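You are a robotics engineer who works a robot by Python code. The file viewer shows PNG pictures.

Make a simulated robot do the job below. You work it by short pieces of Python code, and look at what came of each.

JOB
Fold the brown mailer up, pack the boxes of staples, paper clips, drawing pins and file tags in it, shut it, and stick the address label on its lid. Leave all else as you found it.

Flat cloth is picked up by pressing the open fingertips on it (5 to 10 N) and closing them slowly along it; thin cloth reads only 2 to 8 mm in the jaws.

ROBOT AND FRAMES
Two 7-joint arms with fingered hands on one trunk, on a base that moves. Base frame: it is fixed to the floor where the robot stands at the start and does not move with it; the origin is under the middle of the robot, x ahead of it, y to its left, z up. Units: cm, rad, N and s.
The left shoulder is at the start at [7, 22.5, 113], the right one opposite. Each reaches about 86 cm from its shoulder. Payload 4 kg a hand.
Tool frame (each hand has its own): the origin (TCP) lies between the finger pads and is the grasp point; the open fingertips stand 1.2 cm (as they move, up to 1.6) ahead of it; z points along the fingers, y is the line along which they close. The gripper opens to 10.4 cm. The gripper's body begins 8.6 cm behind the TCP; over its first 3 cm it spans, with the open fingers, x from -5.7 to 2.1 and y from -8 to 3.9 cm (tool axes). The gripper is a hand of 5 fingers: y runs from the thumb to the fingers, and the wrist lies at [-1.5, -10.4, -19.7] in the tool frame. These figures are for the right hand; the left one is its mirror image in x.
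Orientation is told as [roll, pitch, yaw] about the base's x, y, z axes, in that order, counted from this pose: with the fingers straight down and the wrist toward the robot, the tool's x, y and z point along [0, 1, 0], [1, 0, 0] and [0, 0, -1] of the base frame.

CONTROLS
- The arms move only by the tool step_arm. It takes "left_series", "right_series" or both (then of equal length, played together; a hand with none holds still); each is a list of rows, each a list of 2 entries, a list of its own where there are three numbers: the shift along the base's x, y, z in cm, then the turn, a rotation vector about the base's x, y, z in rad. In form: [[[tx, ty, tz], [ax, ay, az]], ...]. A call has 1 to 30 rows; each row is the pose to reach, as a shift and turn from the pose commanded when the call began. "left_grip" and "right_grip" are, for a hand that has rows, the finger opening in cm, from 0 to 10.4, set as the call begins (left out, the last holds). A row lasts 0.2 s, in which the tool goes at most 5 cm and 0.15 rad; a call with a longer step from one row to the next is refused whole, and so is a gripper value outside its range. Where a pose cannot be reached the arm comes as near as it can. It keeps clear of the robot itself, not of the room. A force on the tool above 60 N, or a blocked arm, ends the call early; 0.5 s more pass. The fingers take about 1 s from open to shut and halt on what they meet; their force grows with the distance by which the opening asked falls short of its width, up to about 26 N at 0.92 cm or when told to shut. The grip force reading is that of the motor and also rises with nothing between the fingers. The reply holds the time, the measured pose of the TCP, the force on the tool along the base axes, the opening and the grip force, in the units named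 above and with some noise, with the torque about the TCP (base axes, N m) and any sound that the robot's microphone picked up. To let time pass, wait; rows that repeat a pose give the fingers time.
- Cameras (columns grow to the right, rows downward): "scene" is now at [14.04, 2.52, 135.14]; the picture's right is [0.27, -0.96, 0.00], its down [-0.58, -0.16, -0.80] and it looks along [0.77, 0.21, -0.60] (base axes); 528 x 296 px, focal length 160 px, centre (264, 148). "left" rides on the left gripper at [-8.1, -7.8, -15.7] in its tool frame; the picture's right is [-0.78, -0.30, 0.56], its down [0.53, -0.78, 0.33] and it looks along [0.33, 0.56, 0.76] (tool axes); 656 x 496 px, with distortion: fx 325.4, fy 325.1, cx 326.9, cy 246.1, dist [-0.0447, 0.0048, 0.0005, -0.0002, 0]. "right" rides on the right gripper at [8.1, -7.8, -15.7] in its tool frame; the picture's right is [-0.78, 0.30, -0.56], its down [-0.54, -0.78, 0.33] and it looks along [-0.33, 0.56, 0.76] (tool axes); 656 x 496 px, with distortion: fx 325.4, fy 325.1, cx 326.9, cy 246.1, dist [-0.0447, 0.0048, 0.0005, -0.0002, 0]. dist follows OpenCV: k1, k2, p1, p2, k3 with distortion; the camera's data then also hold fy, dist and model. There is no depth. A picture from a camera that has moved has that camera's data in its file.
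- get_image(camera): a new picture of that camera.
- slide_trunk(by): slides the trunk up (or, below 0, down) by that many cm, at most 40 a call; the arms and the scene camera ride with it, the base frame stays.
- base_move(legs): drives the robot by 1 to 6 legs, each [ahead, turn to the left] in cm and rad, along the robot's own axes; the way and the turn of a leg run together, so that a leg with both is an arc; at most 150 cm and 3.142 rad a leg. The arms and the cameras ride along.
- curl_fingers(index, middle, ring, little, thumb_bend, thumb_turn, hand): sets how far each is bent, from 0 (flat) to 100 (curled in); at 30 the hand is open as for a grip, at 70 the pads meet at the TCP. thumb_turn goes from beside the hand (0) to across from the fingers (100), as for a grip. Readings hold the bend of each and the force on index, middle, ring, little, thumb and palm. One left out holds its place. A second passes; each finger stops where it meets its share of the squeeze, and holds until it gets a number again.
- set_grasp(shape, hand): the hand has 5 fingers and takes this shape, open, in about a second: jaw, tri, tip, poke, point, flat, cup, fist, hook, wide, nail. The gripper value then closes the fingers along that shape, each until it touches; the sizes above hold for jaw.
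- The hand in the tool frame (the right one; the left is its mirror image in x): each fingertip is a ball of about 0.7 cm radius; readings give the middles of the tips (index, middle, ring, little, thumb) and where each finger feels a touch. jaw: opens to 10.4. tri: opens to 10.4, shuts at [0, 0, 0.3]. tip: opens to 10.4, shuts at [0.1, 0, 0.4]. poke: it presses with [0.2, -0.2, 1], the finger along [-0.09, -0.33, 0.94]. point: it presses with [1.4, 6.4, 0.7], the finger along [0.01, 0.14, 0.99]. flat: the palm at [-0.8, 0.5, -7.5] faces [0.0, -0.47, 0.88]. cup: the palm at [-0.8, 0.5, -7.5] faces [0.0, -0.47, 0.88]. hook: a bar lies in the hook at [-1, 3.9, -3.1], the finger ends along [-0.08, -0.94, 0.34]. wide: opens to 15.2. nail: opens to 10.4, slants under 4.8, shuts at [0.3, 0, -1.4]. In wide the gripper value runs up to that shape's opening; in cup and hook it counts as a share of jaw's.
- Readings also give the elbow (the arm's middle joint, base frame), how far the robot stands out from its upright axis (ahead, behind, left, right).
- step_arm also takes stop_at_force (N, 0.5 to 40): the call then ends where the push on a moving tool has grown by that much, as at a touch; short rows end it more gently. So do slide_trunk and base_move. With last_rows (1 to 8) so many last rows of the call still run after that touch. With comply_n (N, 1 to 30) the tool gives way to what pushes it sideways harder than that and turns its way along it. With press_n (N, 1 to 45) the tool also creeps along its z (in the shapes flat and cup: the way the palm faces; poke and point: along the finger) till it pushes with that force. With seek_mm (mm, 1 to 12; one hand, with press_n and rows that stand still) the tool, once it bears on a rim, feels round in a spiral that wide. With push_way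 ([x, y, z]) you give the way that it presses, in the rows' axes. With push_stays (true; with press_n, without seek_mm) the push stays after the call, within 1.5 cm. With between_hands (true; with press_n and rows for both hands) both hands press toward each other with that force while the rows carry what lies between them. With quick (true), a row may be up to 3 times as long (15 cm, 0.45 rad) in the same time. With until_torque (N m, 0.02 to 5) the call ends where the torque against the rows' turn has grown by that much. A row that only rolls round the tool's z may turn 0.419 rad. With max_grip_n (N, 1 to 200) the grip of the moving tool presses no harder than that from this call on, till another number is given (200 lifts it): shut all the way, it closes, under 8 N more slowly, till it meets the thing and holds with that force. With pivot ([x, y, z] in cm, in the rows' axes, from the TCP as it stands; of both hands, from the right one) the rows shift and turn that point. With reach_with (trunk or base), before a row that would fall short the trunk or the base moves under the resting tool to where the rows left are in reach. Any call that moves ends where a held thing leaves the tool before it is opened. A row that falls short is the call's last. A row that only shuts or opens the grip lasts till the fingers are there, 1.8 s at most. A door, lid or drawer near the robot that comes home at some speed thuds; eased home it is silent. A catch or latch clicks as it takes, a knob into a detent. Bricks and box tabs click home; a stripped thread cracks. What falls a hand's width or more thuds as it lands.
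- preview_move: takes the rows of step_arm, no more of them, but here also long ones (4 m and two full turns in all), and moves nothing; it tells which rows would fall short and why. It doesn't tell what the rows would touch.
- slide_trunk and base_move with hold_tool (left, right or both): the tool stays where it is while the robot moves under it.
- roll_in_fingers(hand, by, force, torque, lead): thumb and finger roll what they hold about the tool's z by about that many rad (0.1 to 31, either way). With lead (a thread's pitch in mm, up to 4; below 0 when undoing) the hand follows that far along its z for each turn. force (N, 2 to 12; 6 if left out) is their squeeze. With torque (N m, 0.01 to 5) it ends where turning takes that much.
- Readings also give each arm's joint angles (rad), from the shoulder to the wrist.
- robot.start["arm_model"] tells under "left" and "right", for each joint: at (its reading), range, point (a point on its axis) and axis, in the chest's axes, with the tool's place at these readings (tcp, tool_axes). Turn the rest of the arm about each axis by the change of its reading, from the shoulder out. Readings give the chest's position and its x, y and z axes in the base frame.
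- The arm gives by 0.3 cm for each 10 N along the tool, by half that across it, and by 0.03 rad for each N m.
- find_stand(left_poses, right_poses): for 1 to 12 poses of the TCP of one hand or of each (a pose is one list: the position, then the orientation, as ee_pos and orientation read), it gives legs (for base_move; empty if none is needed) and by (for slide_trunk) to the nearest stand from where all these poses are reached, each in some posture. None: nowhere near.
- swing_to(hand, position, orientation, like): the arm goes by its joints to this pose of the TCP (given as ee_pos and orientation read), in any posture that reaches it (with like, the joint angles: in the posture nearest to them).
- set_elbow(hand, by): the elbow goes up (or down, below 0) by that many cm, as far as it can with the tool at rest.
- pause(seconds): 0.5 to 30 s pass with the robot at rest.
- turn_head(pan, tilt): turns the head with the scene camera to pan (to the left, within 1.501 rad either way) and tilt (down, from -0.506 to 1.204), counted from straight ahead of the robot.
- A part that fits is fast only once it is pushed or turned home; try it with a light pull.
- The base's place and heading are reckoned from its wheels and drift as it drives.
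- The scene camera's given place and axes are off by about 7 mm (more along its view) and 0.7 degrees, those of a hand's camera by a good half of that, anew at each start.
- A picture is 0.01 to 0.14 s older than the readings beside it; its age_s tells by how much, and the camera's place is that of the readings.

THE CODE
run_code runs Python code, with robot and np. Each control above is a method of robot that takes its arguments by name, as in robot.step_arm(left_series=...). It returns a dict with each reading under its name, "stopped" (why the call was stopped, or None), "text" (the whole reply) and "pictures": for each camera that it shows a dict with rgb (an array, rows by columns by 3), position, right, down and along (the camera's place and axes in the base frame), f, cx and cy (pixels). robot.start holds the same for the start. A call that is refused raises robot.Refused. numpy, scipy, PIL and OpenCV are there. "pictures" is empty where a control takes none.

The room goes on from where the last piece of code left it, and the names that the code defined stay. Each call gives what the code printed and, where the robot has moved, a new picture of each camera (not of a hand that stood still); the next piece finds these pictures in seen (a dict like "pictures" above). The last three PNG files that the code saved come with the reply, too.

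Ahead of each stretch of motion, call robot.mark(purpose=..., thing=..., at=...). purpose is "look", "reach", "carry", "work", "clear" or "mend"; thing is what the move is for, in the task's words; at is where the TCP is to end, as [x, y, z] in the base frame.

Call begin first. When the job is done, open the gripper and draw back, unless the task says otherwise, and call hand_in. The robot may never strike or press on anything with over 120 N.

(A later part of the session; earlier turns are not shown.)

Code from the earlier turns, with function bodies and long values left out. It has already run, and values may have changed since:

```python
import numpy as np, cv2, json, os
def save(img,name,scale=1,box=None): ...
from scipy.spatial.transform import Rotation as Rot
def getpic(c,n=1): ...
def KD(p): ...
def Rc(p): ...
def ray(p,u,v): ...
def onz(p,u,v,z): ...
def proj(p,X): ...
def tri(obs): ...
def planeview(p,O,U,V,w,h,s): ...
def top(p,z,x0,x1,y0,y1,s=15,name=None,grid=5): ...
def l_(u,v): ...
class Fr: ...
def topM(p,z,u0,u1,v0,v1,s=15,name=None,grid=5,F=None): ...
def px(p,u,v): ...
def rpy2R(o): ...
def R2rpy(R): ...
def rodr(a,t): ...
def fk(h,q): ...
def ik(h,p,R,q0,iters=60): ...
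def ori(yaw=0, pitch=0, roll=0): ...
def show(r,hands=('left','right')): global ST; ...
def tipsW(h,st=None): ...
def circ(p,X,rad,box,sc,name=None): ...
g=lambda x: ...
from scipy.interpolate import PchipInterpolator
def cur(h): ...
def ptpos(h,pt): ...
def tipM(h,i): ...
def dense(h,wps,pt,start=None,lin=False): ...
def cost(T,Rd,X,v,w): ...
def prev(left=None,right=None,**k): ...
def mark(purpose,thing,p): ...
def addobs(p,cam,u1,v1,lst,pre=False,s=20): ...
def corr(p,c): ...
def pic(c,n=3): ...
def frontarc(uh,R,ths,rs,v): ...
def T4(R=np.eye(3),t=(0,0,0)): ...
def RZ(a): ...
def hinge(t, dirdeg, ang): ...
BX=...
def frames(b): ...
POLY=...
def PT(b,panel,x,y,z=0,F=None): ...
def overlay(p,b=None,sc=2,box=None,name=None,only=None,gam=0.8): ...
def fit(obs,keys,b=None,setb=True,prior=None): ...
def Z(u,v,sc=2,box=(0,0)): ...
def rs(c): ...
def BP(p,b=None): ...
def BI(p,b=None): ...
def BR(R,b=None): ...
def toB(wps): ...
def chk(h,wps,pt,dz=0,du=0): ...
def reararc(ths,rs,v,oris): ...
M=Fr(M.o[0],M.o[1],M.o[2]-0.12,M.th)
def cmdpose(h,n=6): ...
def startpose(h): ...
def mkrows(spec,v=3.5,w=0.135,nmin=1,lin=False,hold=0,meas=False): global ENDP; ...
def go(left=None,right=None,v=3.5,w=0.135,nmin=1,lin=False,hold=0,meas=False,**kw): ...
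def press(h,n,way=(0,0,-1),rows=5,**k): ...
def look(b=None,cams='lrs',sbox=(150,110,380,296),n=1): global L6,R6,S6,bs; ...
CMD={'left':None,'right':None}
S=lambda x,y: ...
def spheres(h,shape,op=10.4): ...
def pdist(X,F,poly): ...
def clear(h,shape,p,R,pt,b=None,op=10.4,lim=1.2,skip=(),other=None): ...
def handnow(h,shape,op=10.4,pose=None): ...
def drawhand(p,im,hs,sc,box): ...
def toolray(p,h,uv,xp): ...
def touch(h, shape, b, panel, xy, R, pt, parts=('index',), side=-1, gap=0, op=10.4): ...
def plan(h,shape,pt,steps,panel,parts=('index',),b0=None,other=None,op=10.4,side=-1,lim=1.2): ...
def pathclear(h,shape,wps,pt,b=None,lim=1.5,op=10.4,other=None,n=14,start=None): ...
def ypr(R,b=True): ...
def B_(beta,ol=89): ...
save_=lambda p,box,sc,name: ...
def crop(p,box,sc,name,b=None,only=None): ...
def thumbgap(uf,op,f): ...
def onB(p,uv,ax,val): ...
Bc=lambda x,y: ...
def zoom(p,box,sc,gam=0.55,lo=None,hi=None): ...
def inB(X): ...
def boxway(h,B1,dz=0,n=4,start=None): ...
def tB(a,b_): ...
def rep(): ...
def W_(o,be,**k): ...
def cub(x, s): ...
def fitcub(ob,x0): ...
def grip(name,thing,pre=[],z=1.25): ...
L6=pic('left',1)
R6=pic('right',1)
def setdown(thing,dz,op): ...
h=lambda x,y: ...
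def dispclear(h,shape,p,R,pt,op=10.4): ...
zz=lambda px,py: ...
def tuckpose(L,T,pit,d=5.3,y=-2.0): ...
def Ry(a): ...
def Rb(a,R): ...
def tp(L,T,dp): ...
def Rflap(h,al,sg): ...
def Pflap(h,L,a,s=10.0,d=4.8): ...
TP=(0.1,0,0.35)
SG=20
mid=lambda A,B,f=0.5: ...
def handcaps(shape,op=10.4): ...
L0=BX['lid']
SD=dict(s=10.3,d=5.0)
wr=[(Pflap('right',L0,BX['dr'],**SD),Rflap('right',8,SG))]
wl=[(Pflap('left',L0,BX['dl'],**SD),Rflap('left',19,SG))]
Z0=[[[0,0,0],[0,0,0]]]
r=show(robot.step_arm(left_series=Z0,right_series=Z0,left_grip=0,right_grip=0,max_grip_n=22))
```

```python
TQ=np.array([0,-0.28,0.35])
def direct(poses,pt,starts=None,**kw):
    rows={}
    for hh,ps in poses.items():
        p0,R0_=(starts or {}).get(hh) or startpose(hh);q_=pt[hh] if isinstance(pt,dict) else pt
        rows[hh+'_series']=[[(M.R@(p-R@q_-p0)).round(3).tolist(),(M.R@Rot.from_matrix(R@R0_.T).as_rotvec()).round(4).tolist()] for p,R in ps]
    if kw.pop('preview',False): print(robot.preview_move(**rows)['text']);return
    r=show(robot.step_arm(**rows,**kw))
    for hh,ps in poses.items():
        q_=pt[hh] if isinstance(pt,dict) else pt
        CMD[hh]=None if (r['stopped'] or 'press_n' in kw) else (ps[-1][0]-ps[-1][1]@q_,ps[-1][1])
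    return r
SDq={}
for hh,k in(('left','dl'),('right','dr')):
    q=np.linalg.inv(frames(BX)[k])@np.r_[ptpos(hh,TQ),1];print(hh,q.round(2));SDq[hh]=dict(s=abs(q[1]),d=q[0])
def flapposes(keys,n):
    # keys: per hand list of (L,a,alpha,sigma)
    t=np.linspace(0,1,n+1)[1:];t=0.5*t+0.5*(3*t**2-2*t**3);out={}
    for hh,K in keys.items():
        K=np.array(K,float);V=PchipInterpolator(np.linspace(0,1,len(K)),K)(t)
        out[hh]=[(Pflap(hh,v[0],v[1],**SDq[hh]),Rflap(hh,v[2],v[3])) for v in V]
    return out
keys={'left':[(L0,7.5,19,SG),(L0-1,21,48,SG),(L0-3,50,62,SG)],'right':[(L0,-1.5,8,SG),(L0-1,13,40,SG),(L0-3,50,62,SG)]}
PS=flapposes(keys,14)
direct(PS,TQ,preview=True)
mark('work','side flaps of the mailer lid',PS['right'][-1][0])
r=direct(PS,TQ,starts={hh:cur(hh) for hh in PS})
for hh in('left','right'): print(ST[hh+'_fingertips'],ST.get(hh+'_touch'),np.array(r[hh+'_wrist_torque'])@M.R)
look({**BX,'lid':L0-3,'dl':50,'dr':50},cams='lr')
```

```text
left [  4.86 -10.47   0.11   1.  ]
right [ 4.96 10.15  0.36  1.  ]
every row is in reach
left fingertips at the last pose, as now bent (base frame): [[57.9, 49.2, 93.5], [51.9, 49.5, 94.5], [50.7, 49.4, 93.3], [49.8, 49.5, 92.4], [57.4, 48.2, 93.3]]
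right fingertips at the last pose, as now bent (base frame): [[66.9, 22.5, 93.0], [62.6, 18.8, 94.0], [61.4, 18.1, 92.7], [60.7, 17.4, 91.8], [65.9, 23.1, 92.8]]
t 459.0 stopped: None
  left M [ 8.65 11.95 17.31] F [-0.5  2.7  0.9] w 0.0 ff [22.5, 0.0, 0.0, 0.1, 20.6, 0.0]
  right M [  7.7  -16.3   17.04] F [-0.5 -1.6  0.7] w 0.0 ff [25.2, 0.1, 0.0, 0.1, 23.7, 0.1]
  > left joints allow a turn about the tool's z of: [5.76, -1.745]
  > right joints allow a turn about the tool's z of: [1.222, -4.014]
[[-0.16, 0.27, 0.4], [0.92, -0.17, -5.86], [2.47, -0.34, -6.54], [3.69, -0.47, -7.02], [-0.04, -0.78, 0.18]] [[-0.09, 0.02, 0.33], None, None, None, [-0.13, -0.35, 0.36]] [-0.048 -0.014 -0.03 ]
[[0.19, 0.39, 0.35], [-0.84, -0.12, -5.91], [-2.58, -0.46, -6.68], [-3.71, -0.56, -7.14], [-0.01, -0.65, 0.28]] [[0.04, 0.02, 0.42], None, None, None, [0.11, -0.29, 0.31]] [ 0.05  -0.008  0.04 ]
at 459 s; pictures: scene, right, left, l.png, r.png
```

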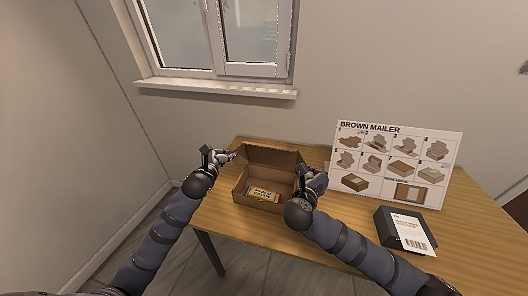

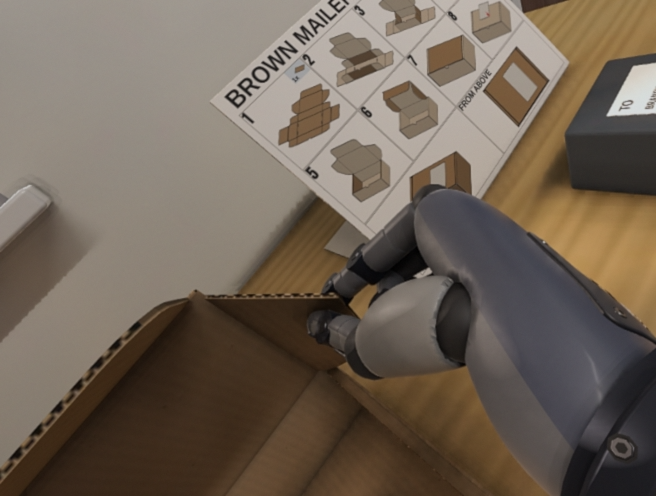

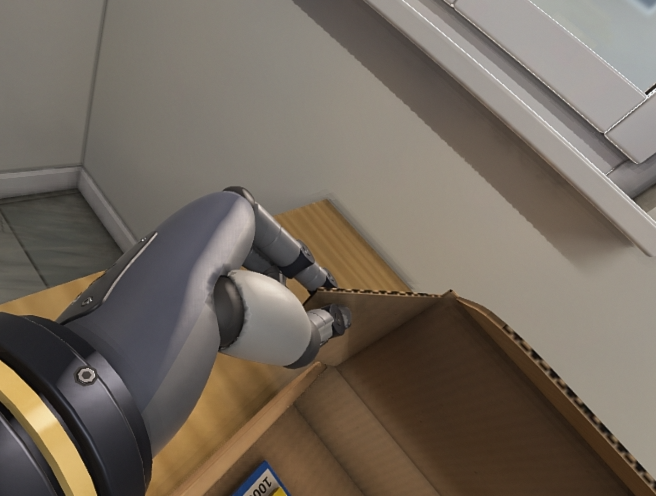

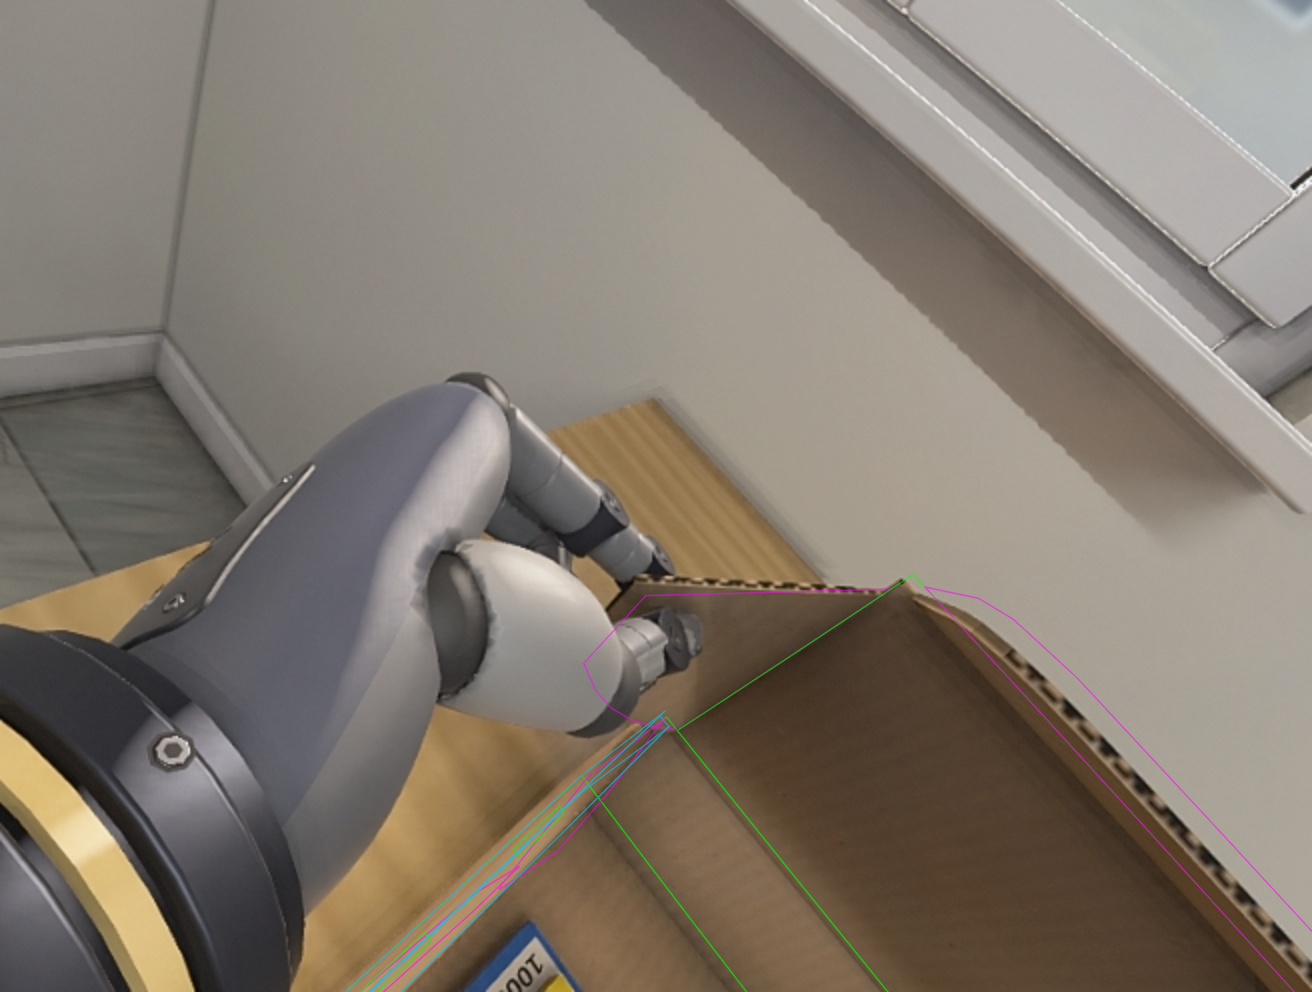

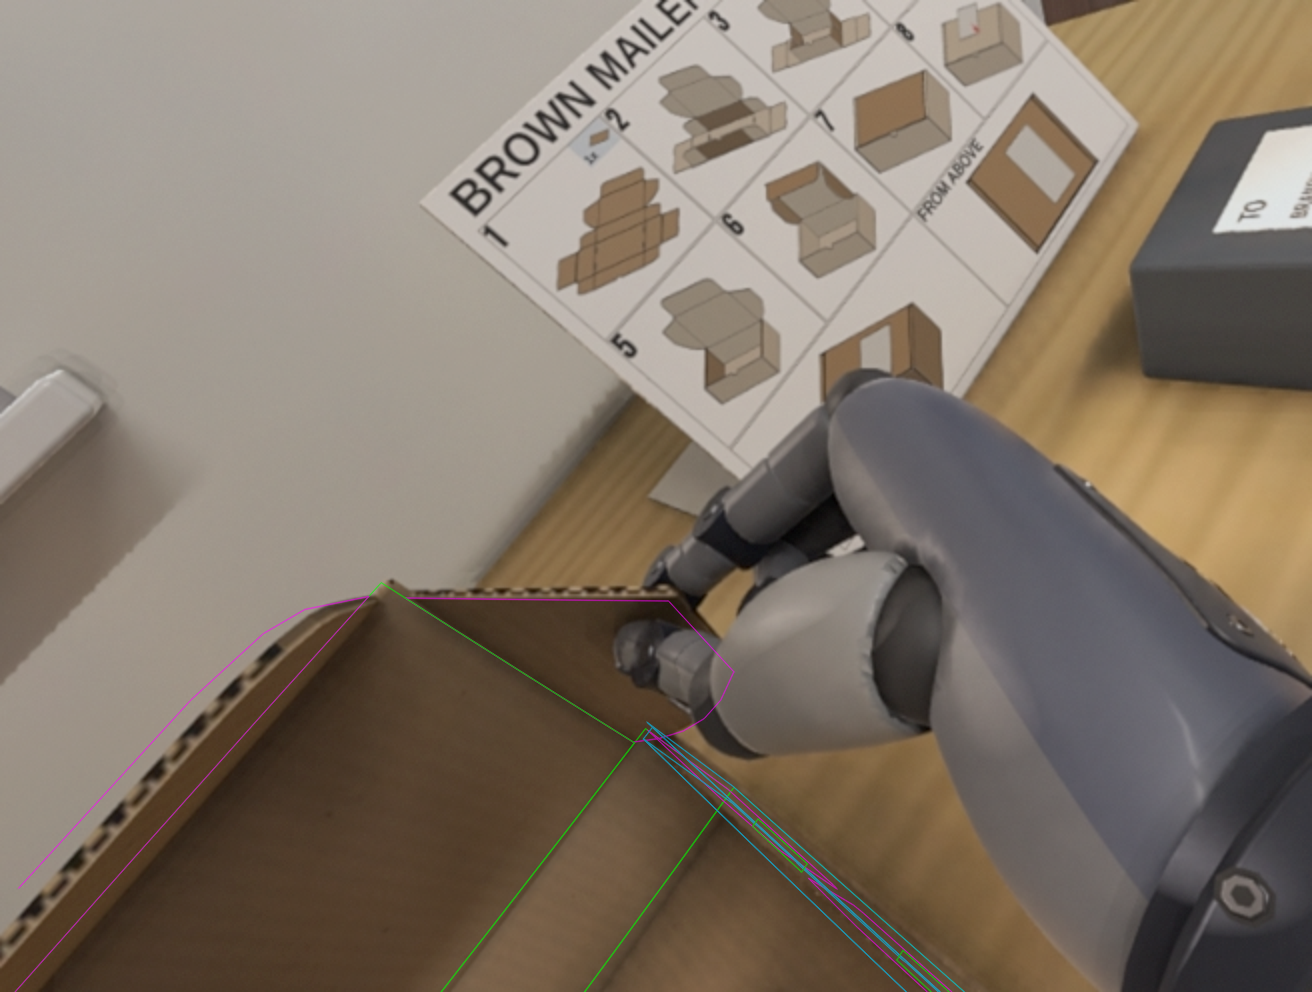

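```python
obs=[(L6,'dl',(6.7,-11.73),Z(637,579)),(L6,'lid',(15,10.46),Z(902,581)),(L6,'base',(7.55,10.75),Z(594,815)),(L6,'r',(7.65,10.6),Z(668,735)),
 (R6,'dr',(6.7,11.73),Z(678,593)),(R6,'lid',(15,-10.46),Z(390,584)),(R6,'r',(7.65,-10.6),Z(640,742)),(R6,'base',(7.55,-10.75),Z(724,797)),
 (L6,'t',((7,-8.4),(7,8.4)),Z(1200,850)),(R6,'t',((7,-8.4),(7,8.4)),Z(130,808))]
b=fit(obs,['u','v','yaw','lid','dl','dr'],{**BX,'lid':13,'dl':47,'dr':47})
for hh,k in(('left','dl'),('right','dr')):
    q=np.linalg.inv(frames(BX)[k])@np.r_[ptpos(hh,TQ),1];print(hh,q.round(2));SDq[hh]=dict(s=abs(q[1]),d=q[0])
L1=BX['lid']
keys={'left':[(L1,BX['dl'],62,SG),(L1-2,72,66,SG),(L1-1,95,69,SG)],'right':[(L1,BX['dr'],62,SG),(L1-2,72,66,SG),(L1-1,95,69,SG)]}
PS=flapposes(keys,8)
o=handnow('left','tip',0.3,(PS['left'][-1][0]-PS['left'][-1][1]@TQ,PS['left'][-1][1]))
print(clear('right','tip',*PS['right'][-1],TQ,{**BX,'dl':95,'dr':95},op=0.3,lim=8,other=o,skip=tuple(POLY)))
direct(PS,TQ,preview=True)
```

```text
{'u': 6.1, 'v': -2.26, 'yaw': -1.04, 'lid': 13.55, 'dl': 40.74, 'dr': 48.14} res [ 1.9  5.1 11.5  1.6  1.8  0.3  1.6  2.6  0.4  2. ]
left [  4.57 -10.39   0.12   1.  ]
right [ 4.75 10.22  0.02  1.  ]
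{'wrist/hand': 7.5}
every row is in reach
left fingertips at the last pose, as now bent (base frame): [[57.7, 45.3, 93.2], [51.4, 45.0, 94.3], [50.2, 44.9, 93.0], [49.3, 44.8, 92.1], [57.4, 44.2, 93.1]]
right fingertips at the last pose, as now bent (base frame): [[64.9, 25.2, 93.1], [59.7, 21.6, 94.2], [58.6, 21.0, 92.9], [57.8, 20.5, 91.9], [64.0, 26.0, 92.9]]
at 459 s; pictures: scene
```

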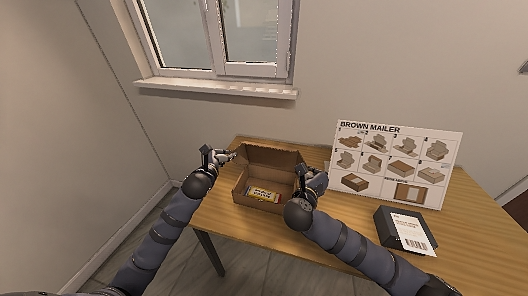

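```python
del obs[2]
b=fit(obs,['u','v','yaw','lid','dl','dr'])
for hh,k in(('left','dl'),('right','dr')):
    q=np.linalg.inv(frames(BX)[k])@np.r_[ptpos(hh,TQ),1];print(hh,q.round(2));SDq[hh]=dict(s=abs(q[1]),d=q[0])
L1=BX['lid']
keys={'left':[(L1,BX['dl'],62,SG),(L1-2,71,66,SG),(L1-1,96,70,SG)],'right':[(L1,BX['dr'],62,SG),(L1-2,73,66,SG),(L1-1,96,70,SG)]}
PS=flapposes(keys,8)
r=direct(PS,TQ,starts={hh:cur(hh) for hh in PS},max_grip_n=14)
for hh in('left','right'): print(ST[hh+'_fingertips'],ST.get(hh+'_touch'),np.array(r[hh+'_wrist_torque'])@M.R)
look({**BX,'lid':L1-1,'dl':96,'dr':96},cams='lrs')
```

```text
{'u': 6.21, 'v': -2.15, 'yaw': -1.29, 'lid': 13.74, 'dl': 41.94, 'dr': 47.3} res [2.  3.2 2.8 0.6 1.9 2.  2.  0.3 1.2]
left [  4.6  -10.44   0.19   1.  ]
right [ 4.83 10.25  0.03  1.  ]
t 460.9 stopped: None
  left M [ 7.36  8.4  17.19] F [0.9 5.  0.8] w 0.0 ff [18.8, 0.1, 0.0, 0.0, 13.6, 0.0]
  right M [  6.76 -12.69  16.85] F [-0.6 -3.7  0. ] w 0.0 ff [21.0, 0.0, 0.0, 0.0, 16.1, 0.0]
  > left joints allow a turn about the tool's z of: [5.76, -1.222]
  > right joints allow a turn about the tool's z of: [0.698, -3.84]
[[-0.25, 0.41, 0.45], [0.92, -0.17, -5.86], [2.47, -0.34, -6.54], [3.69, -0.47, -7.02], [-0.27, -0.83, 0.39]] [[-0.15, -0.03, 0.53], None, None, None, [-0.21, -0.54, -0.06]] [ 0.071 -0.037  0.21 ]
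[[0.19, 0.39, 0.35], [-0.84, -0.12, -5.91], [-2.58, -0.46, -6.68], [-3.71, -0.56, -7.14], [0.29, -0.88, 0.26]] [[0.18, 0.07, 0.56], None, None, None, [0.22, -0.46, -0.26]] [-0.061 -0.02  -0.24 ]
at 461 s; pictures: scene, right, left, l.png, r.png, s.png
```

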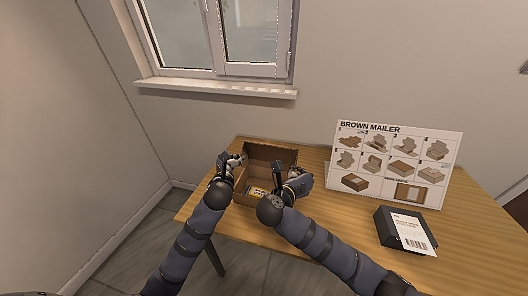

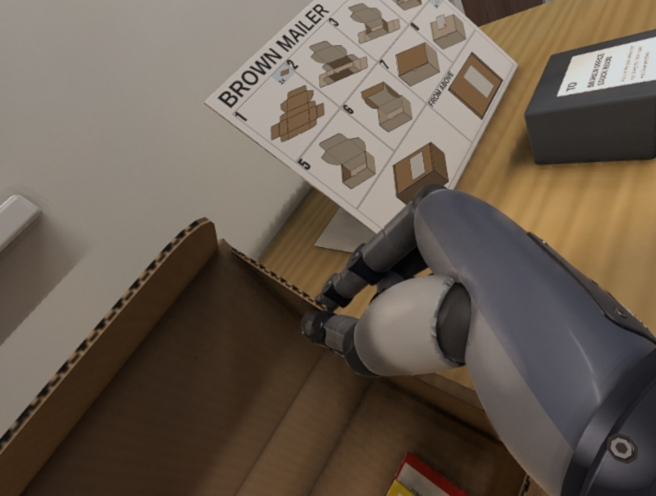

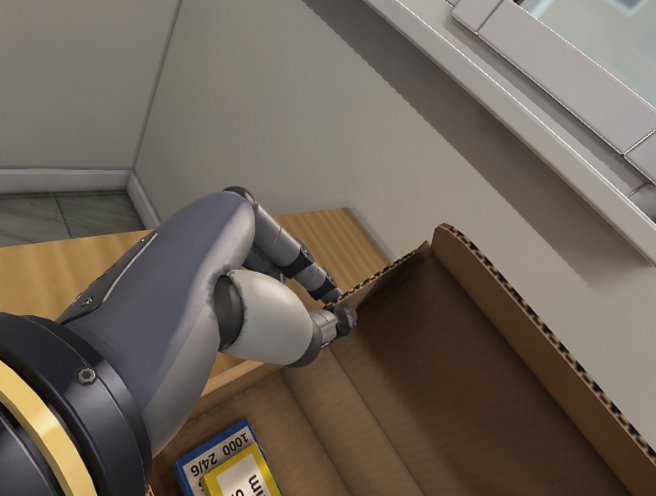

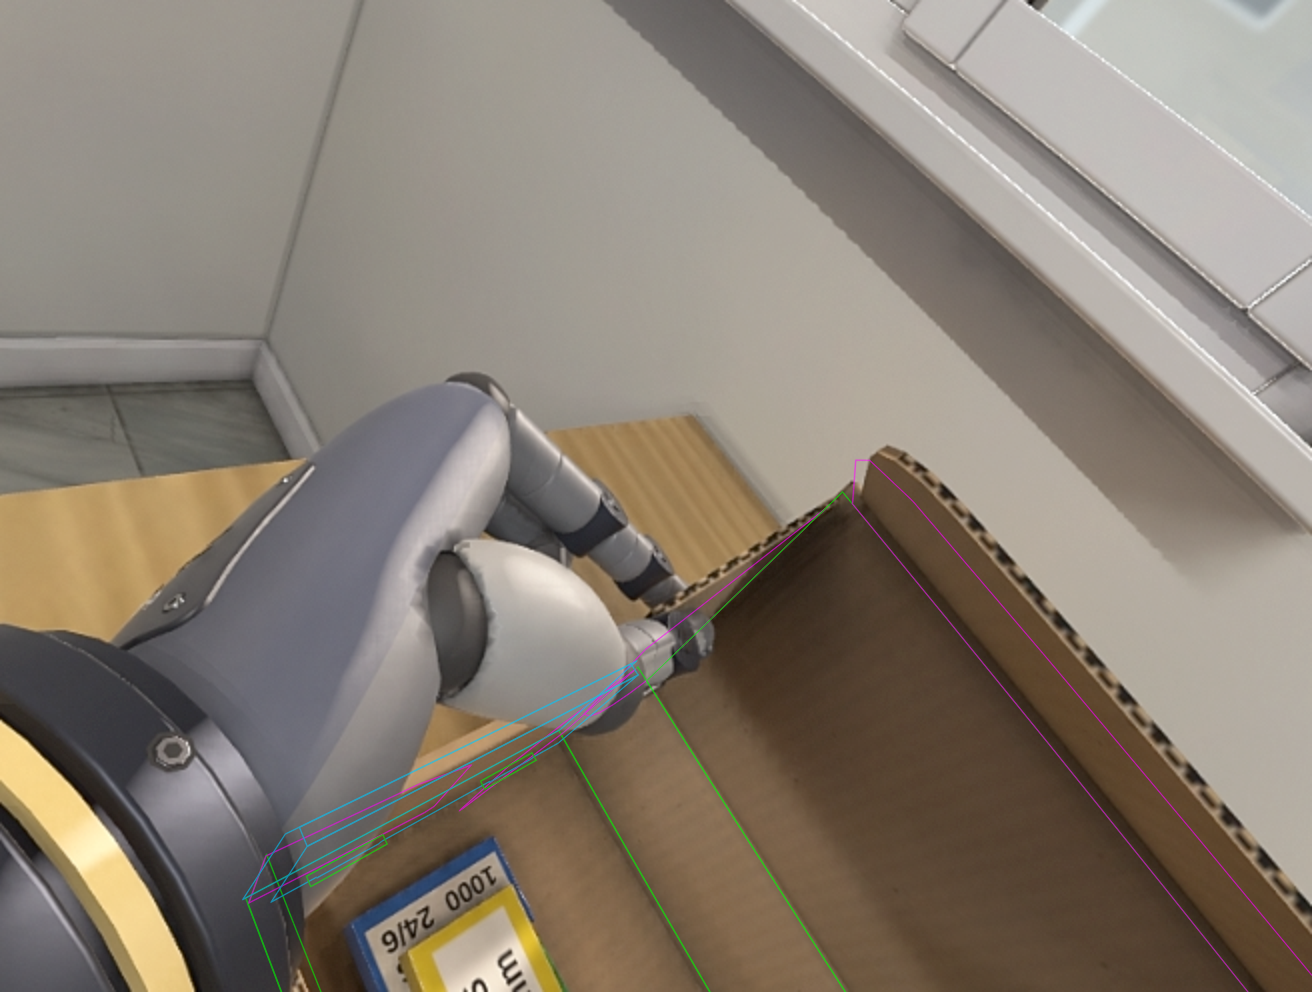

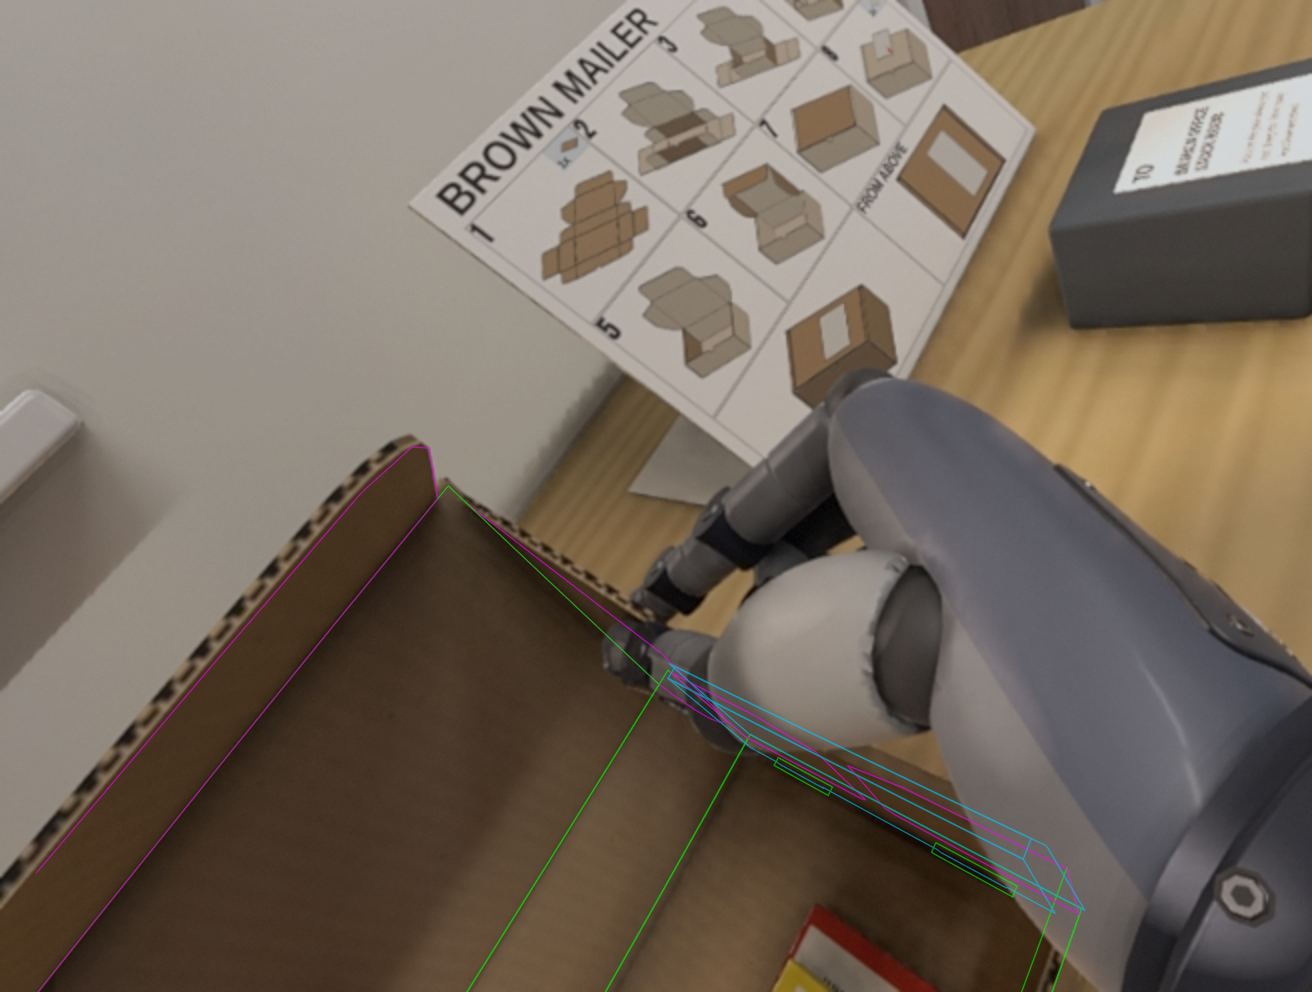

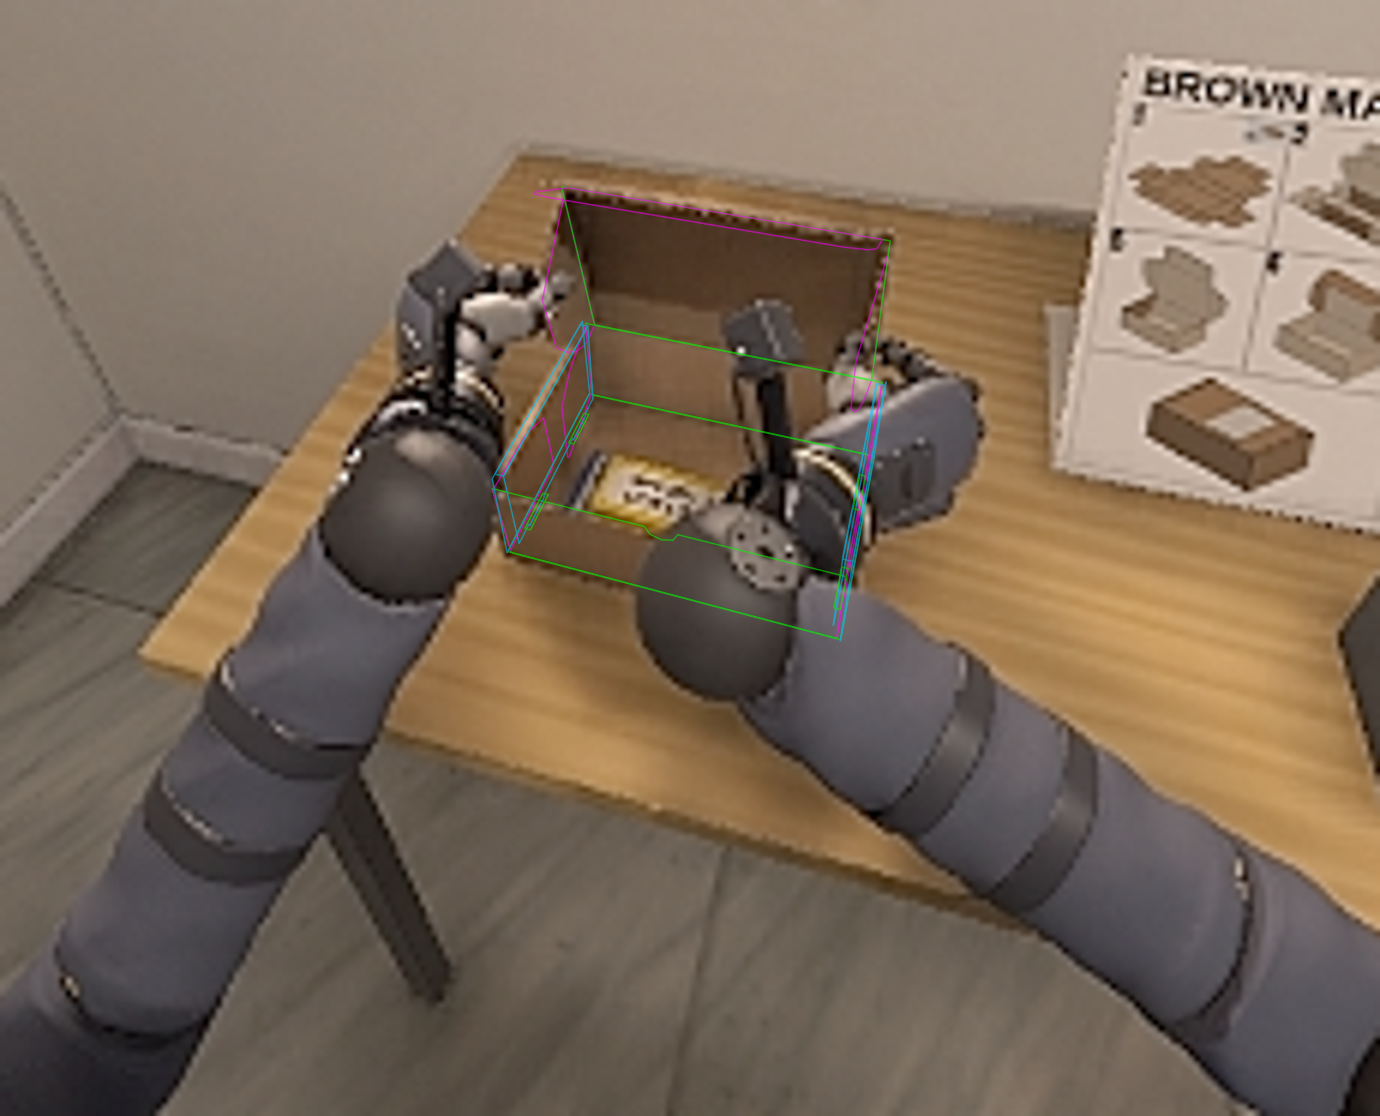

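```python
obs=[(L6,'dl',((6.7,-11.73),(0,-14.1)),Z(690,590)),(L6,'dl',((6.7,-11.73),(0,-14.1)),Z(780,534)),(L6,'lid',(15,10.46),Z(853,484)),(L6,'r',((0,-11),(0,11)),Z(640,872)),(L6,'r',((7.65,-11),(7.65,11)),Z(790,880)),
 (L6,'sl',((0.7,-7),(0.7,7),),Z(470,772)),
 (R6,'dr',((6.7,11.73),(0,14.1)),Z(620,593)),(R6,'dr',((6.7,11.73),(0,14.1)),Z(520,531)),(R6,'lid',(15,-10.46),Z(446,480)),(R6,'r',((0,-11),(0,11)),Z(665,890)),(R6,'r',((7.65,-11),(7.65,11)),Z(540,875)),
 (R6,'il',((0,-7),(0,7),),Z(940,820))][:-1]+[(L6,'t',((7,-8.4),(7,8.4)),Z(1150,724)),(R6,'t',((7,-8.4),(7,8.4)),Z(180,680))]
b=fit(obs,['u','v','yaw','lid','dl','dr'],{**BX,'lid':12,'dl':90,'dr':90})
overlay(L6,name='l.png');overlay(R6,name='r.png')
for hh,k in(('left','dl'),('right','dr')):
    q=np.linalg.inv(frames(BX)[k])@np.r_[ptpos(hh,TQ),1];print(hh,q.round(2),BI(ptpos(hh,TQ)))
```

```text
{'u': 6.37, 'v': -2.15, 'yaw': -2.53, 'lid': 11.39, 'dl': 88.96, 'dr': 89.43} res [0.8 2.  3.1 1.9 5.6 3.8 0.2 0.5 0.8 1.8 1.2 5.5 4.7]
left [  5.15 -10.47   0.34   1.  ] [ 0.748 10.214 17.072]
right [ 4.9  10.07  0.38  1.  ] [  1.072 -10.134  16.73 ]
at 461 s; pictures: l.png, r.png
```

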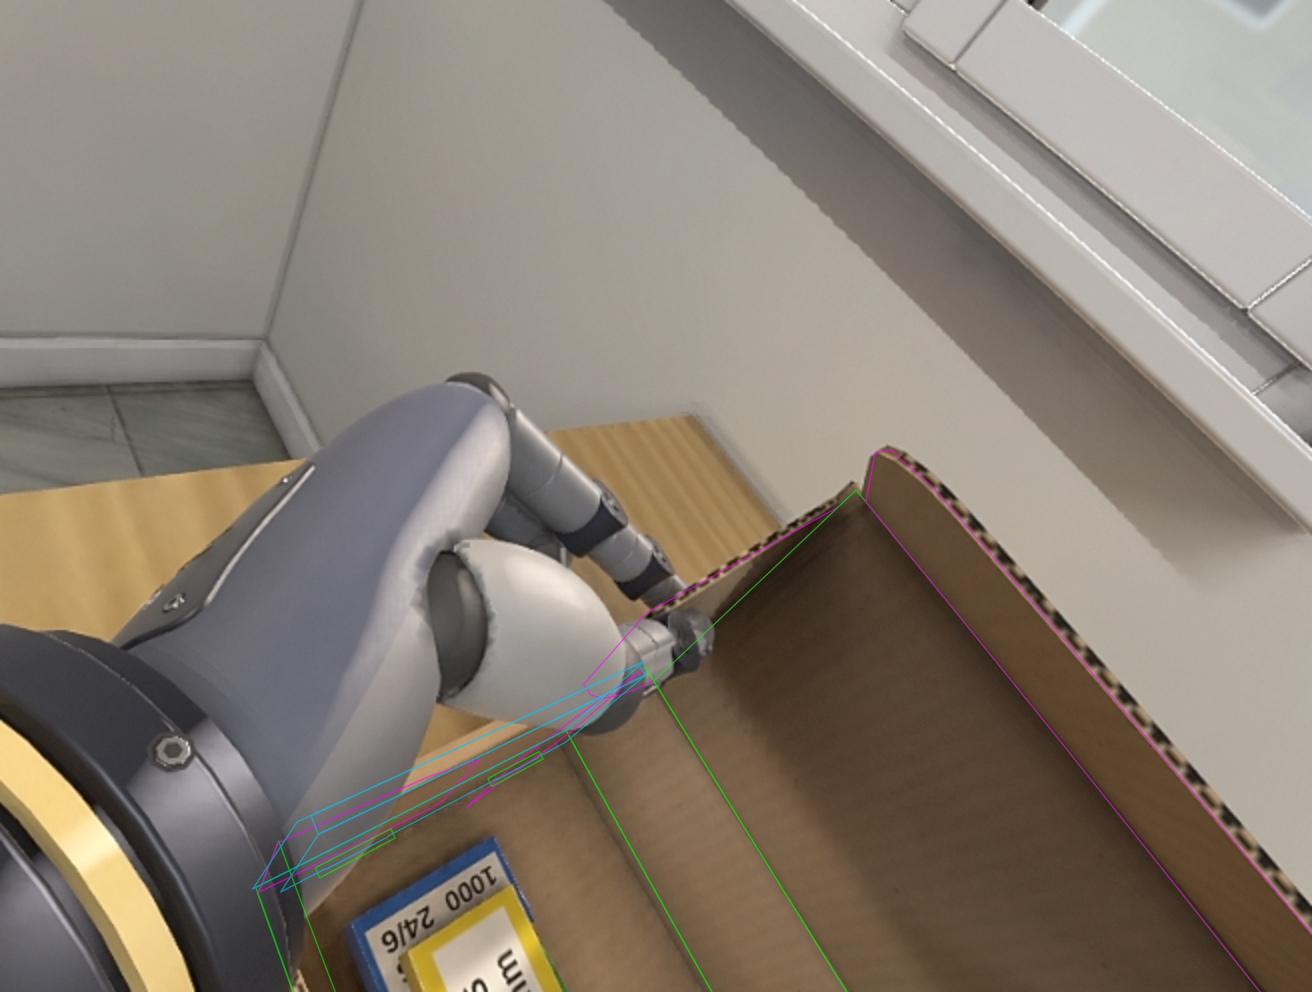

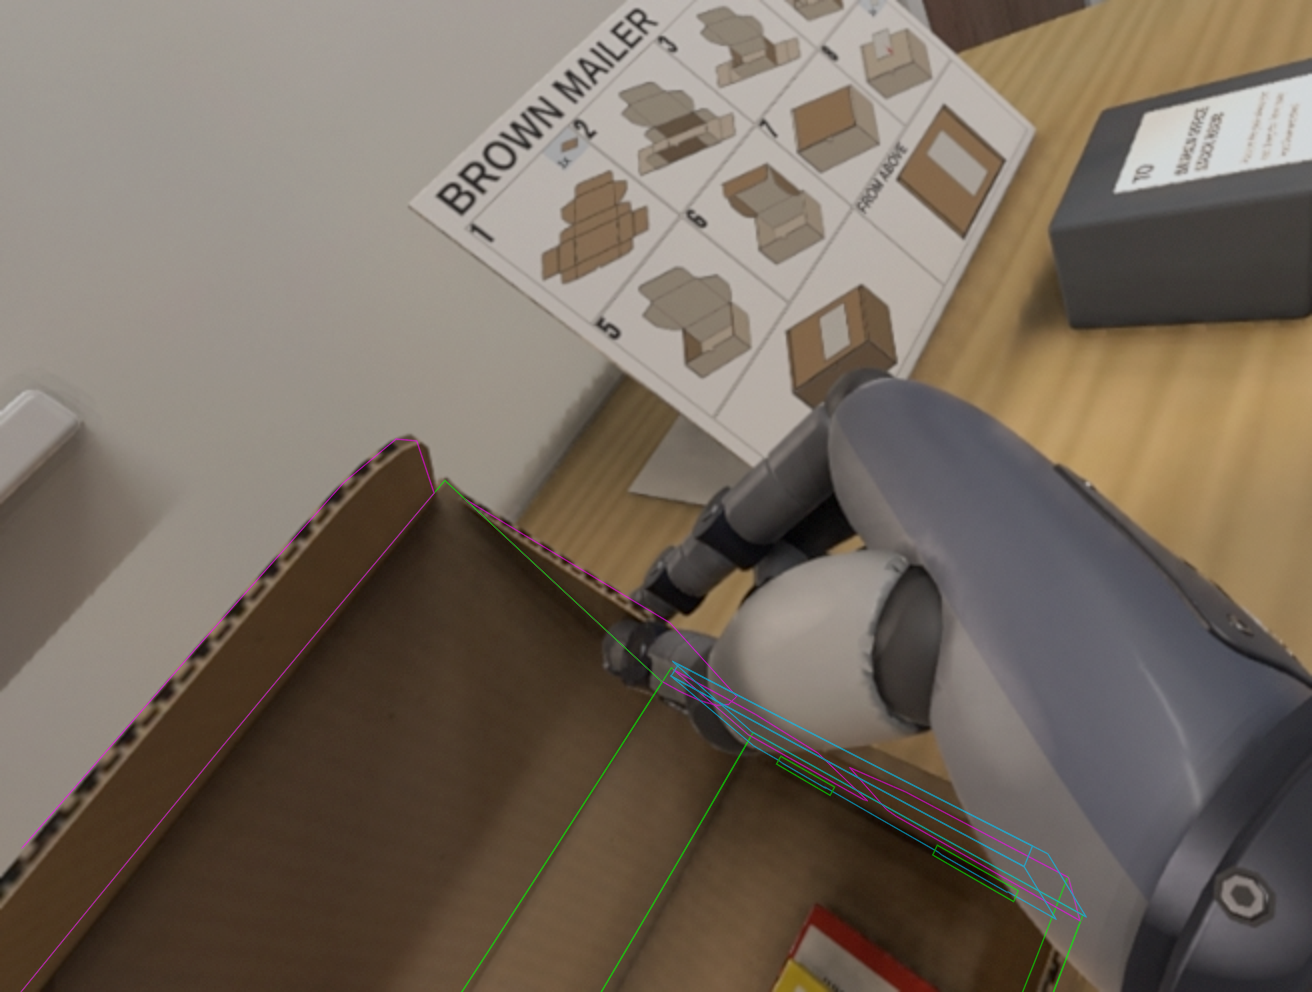

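```python
Hg=(frames(BX)['lid'])[:3,3];Hb=BI(Hg);print(Hb)
def aboutH(p,a):
    q=BI(p)-Hb;return BP(Rot.from_euler('y',-a,degrees=True).apply(q)+Hb)
L2=BX['lid'];n=10
t=np.linspace(0,1,n+1)[1:];t=0.5*t+0.5*(3*t**2-2*t**3);PS={};stt={}
for hh,sgn in(('left',1),('right',-1)):
    stt[hh]=CMD[hh];p0=CMD[hh][0]+CMD[hh][1]@TQ;print(hh,BI(p0))
    PS[hh]=[(aboutH(p0,(47-L2)*s)+BR(np.eye(3))@[0,-sgn*0.2*min(1,s*3),0],mid(CMD[hh][1],Rflap(hh,66,31),s)) for s in t]
o=handnow('left','tip',0.3,(PS['left'][-1][0]-PS['left'][-1][1]@TQ,PS['left'][-1][1]))
for hh in PS: print(BI(PS[hh][-1][0]),clear(hh,'tip',*PS[hh][-1],TQ,{**BX,'lid':47,'dl':93,'dr':93},op=0.3,lim=2,other=o if hh=='right' else None))
direct(PS,TQ,starts=stt,preview=True)
```

```text
[7.749 0.    7.739]
left [ 0.738  9.992 17.003]
right [ 0.987 -9.943 16.764]
[-3.345  9.792 11.188] {'index/dl': -0.2, 'ttip/dl': 0.1, 'thumb/t': 0.6, 'fist/ol': 0.6, 'fist/f': 0.7, 'fist/dl': 0.8, 'fist/sl': 0.8, 'fist/efl': 0.9, 'fist/il': 0.9}
[-3.003 -9.743 11.139] {'index/dr': -0.3, 'ttip/dr': 0.2, 'thumb/t': 0.4, 'fist/orr': 0.5, 'fist/dr': 0.6, 'fist/sr': 0.6, 'fist/f': 0.7, 'fist/ir': 0.7, 'fist/efr': 0.8}
every row is in reach
left fingertips at the last pose, as now bent (base frame): [[54.1, 43.9, 87.4], [48.1, 44.0, 89.7], [46.7, 43.9, 88.7], [45.6, 43.9, 87.9], [53.9, 42.7, 87.6]]
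right fingertips at the last pose, as now bent (base frame): [[60.9, 24.5, 87.4], [56.1, 21.0, 89.8], [54.9, 20.1, 88.7], [54.0, 19.6, 87.9], [60.0, 25.5, 87.5]]
at 461 s; pictures: scene
```

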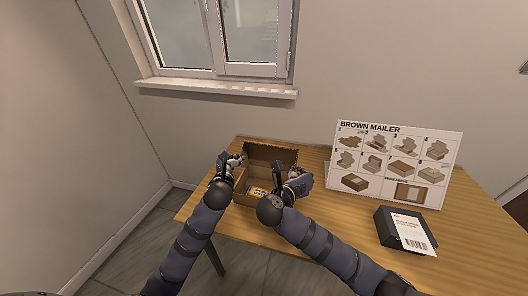

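```python
mark('work','mailer lid with its side flaps',PS['right'][-1][0])
r=direct(PS,TQ,starts=stt,max_grip_n=10)
for hh in('left','right'): print(ST[hh+'_fingertips'],ST.get(hh+'_touch'),np.array(r[hh+'_wrist_torque'])@M.R)
look({**BX,'lid':47,'dl':93,'dr':93},cams='lrs')
```

```text
t 463.3 stopped: None
  left M [ 3.24  8.48 11.45] F [0.2 5.  1. ] w 0.0 ff [17.6, 0.1, 0.0, 0.1, 13.1, 0.0]
  right M [  2.81 -12.07  11.43] F [-1.1 -3.9  2.5] w 0.0 ff [14.4, 0.1, 0.0, 0.1, 11.6, 0.1]
  > left joints allow a turn about the tool's z of: [5.76, -1.047]
  > right joints allow a turn about the tool's z of: [0.349, -3.84]
[[-0.88, 0.51, 0.47], [0.92, -0.17, -5.86], [2.47, -0.34, -6.54], [3.69, -0.47, -7.02], [-0.62, -0.98, 0.23]] [[-0.93, 0.08, 0.67], None, None, None, [-0.46, -0.93, -0.56]] [0.008 0.05  0.26 ]
[[0.11, 0.7, 0.47], [-0.84, -0.12, -5.91], [-2.58, -0.46, -6.68], [-3.71, -0.56, -7.14], [0.25, -0.66, 0.3]] [[0.23, 0.47, 0.7], None, None, None, [0.14, -0.4, -0.37]] [-0.053 -0.055 -0.21 ]
at 463 s; pictures: scene, right, left, l.png, r.png, s.png
```

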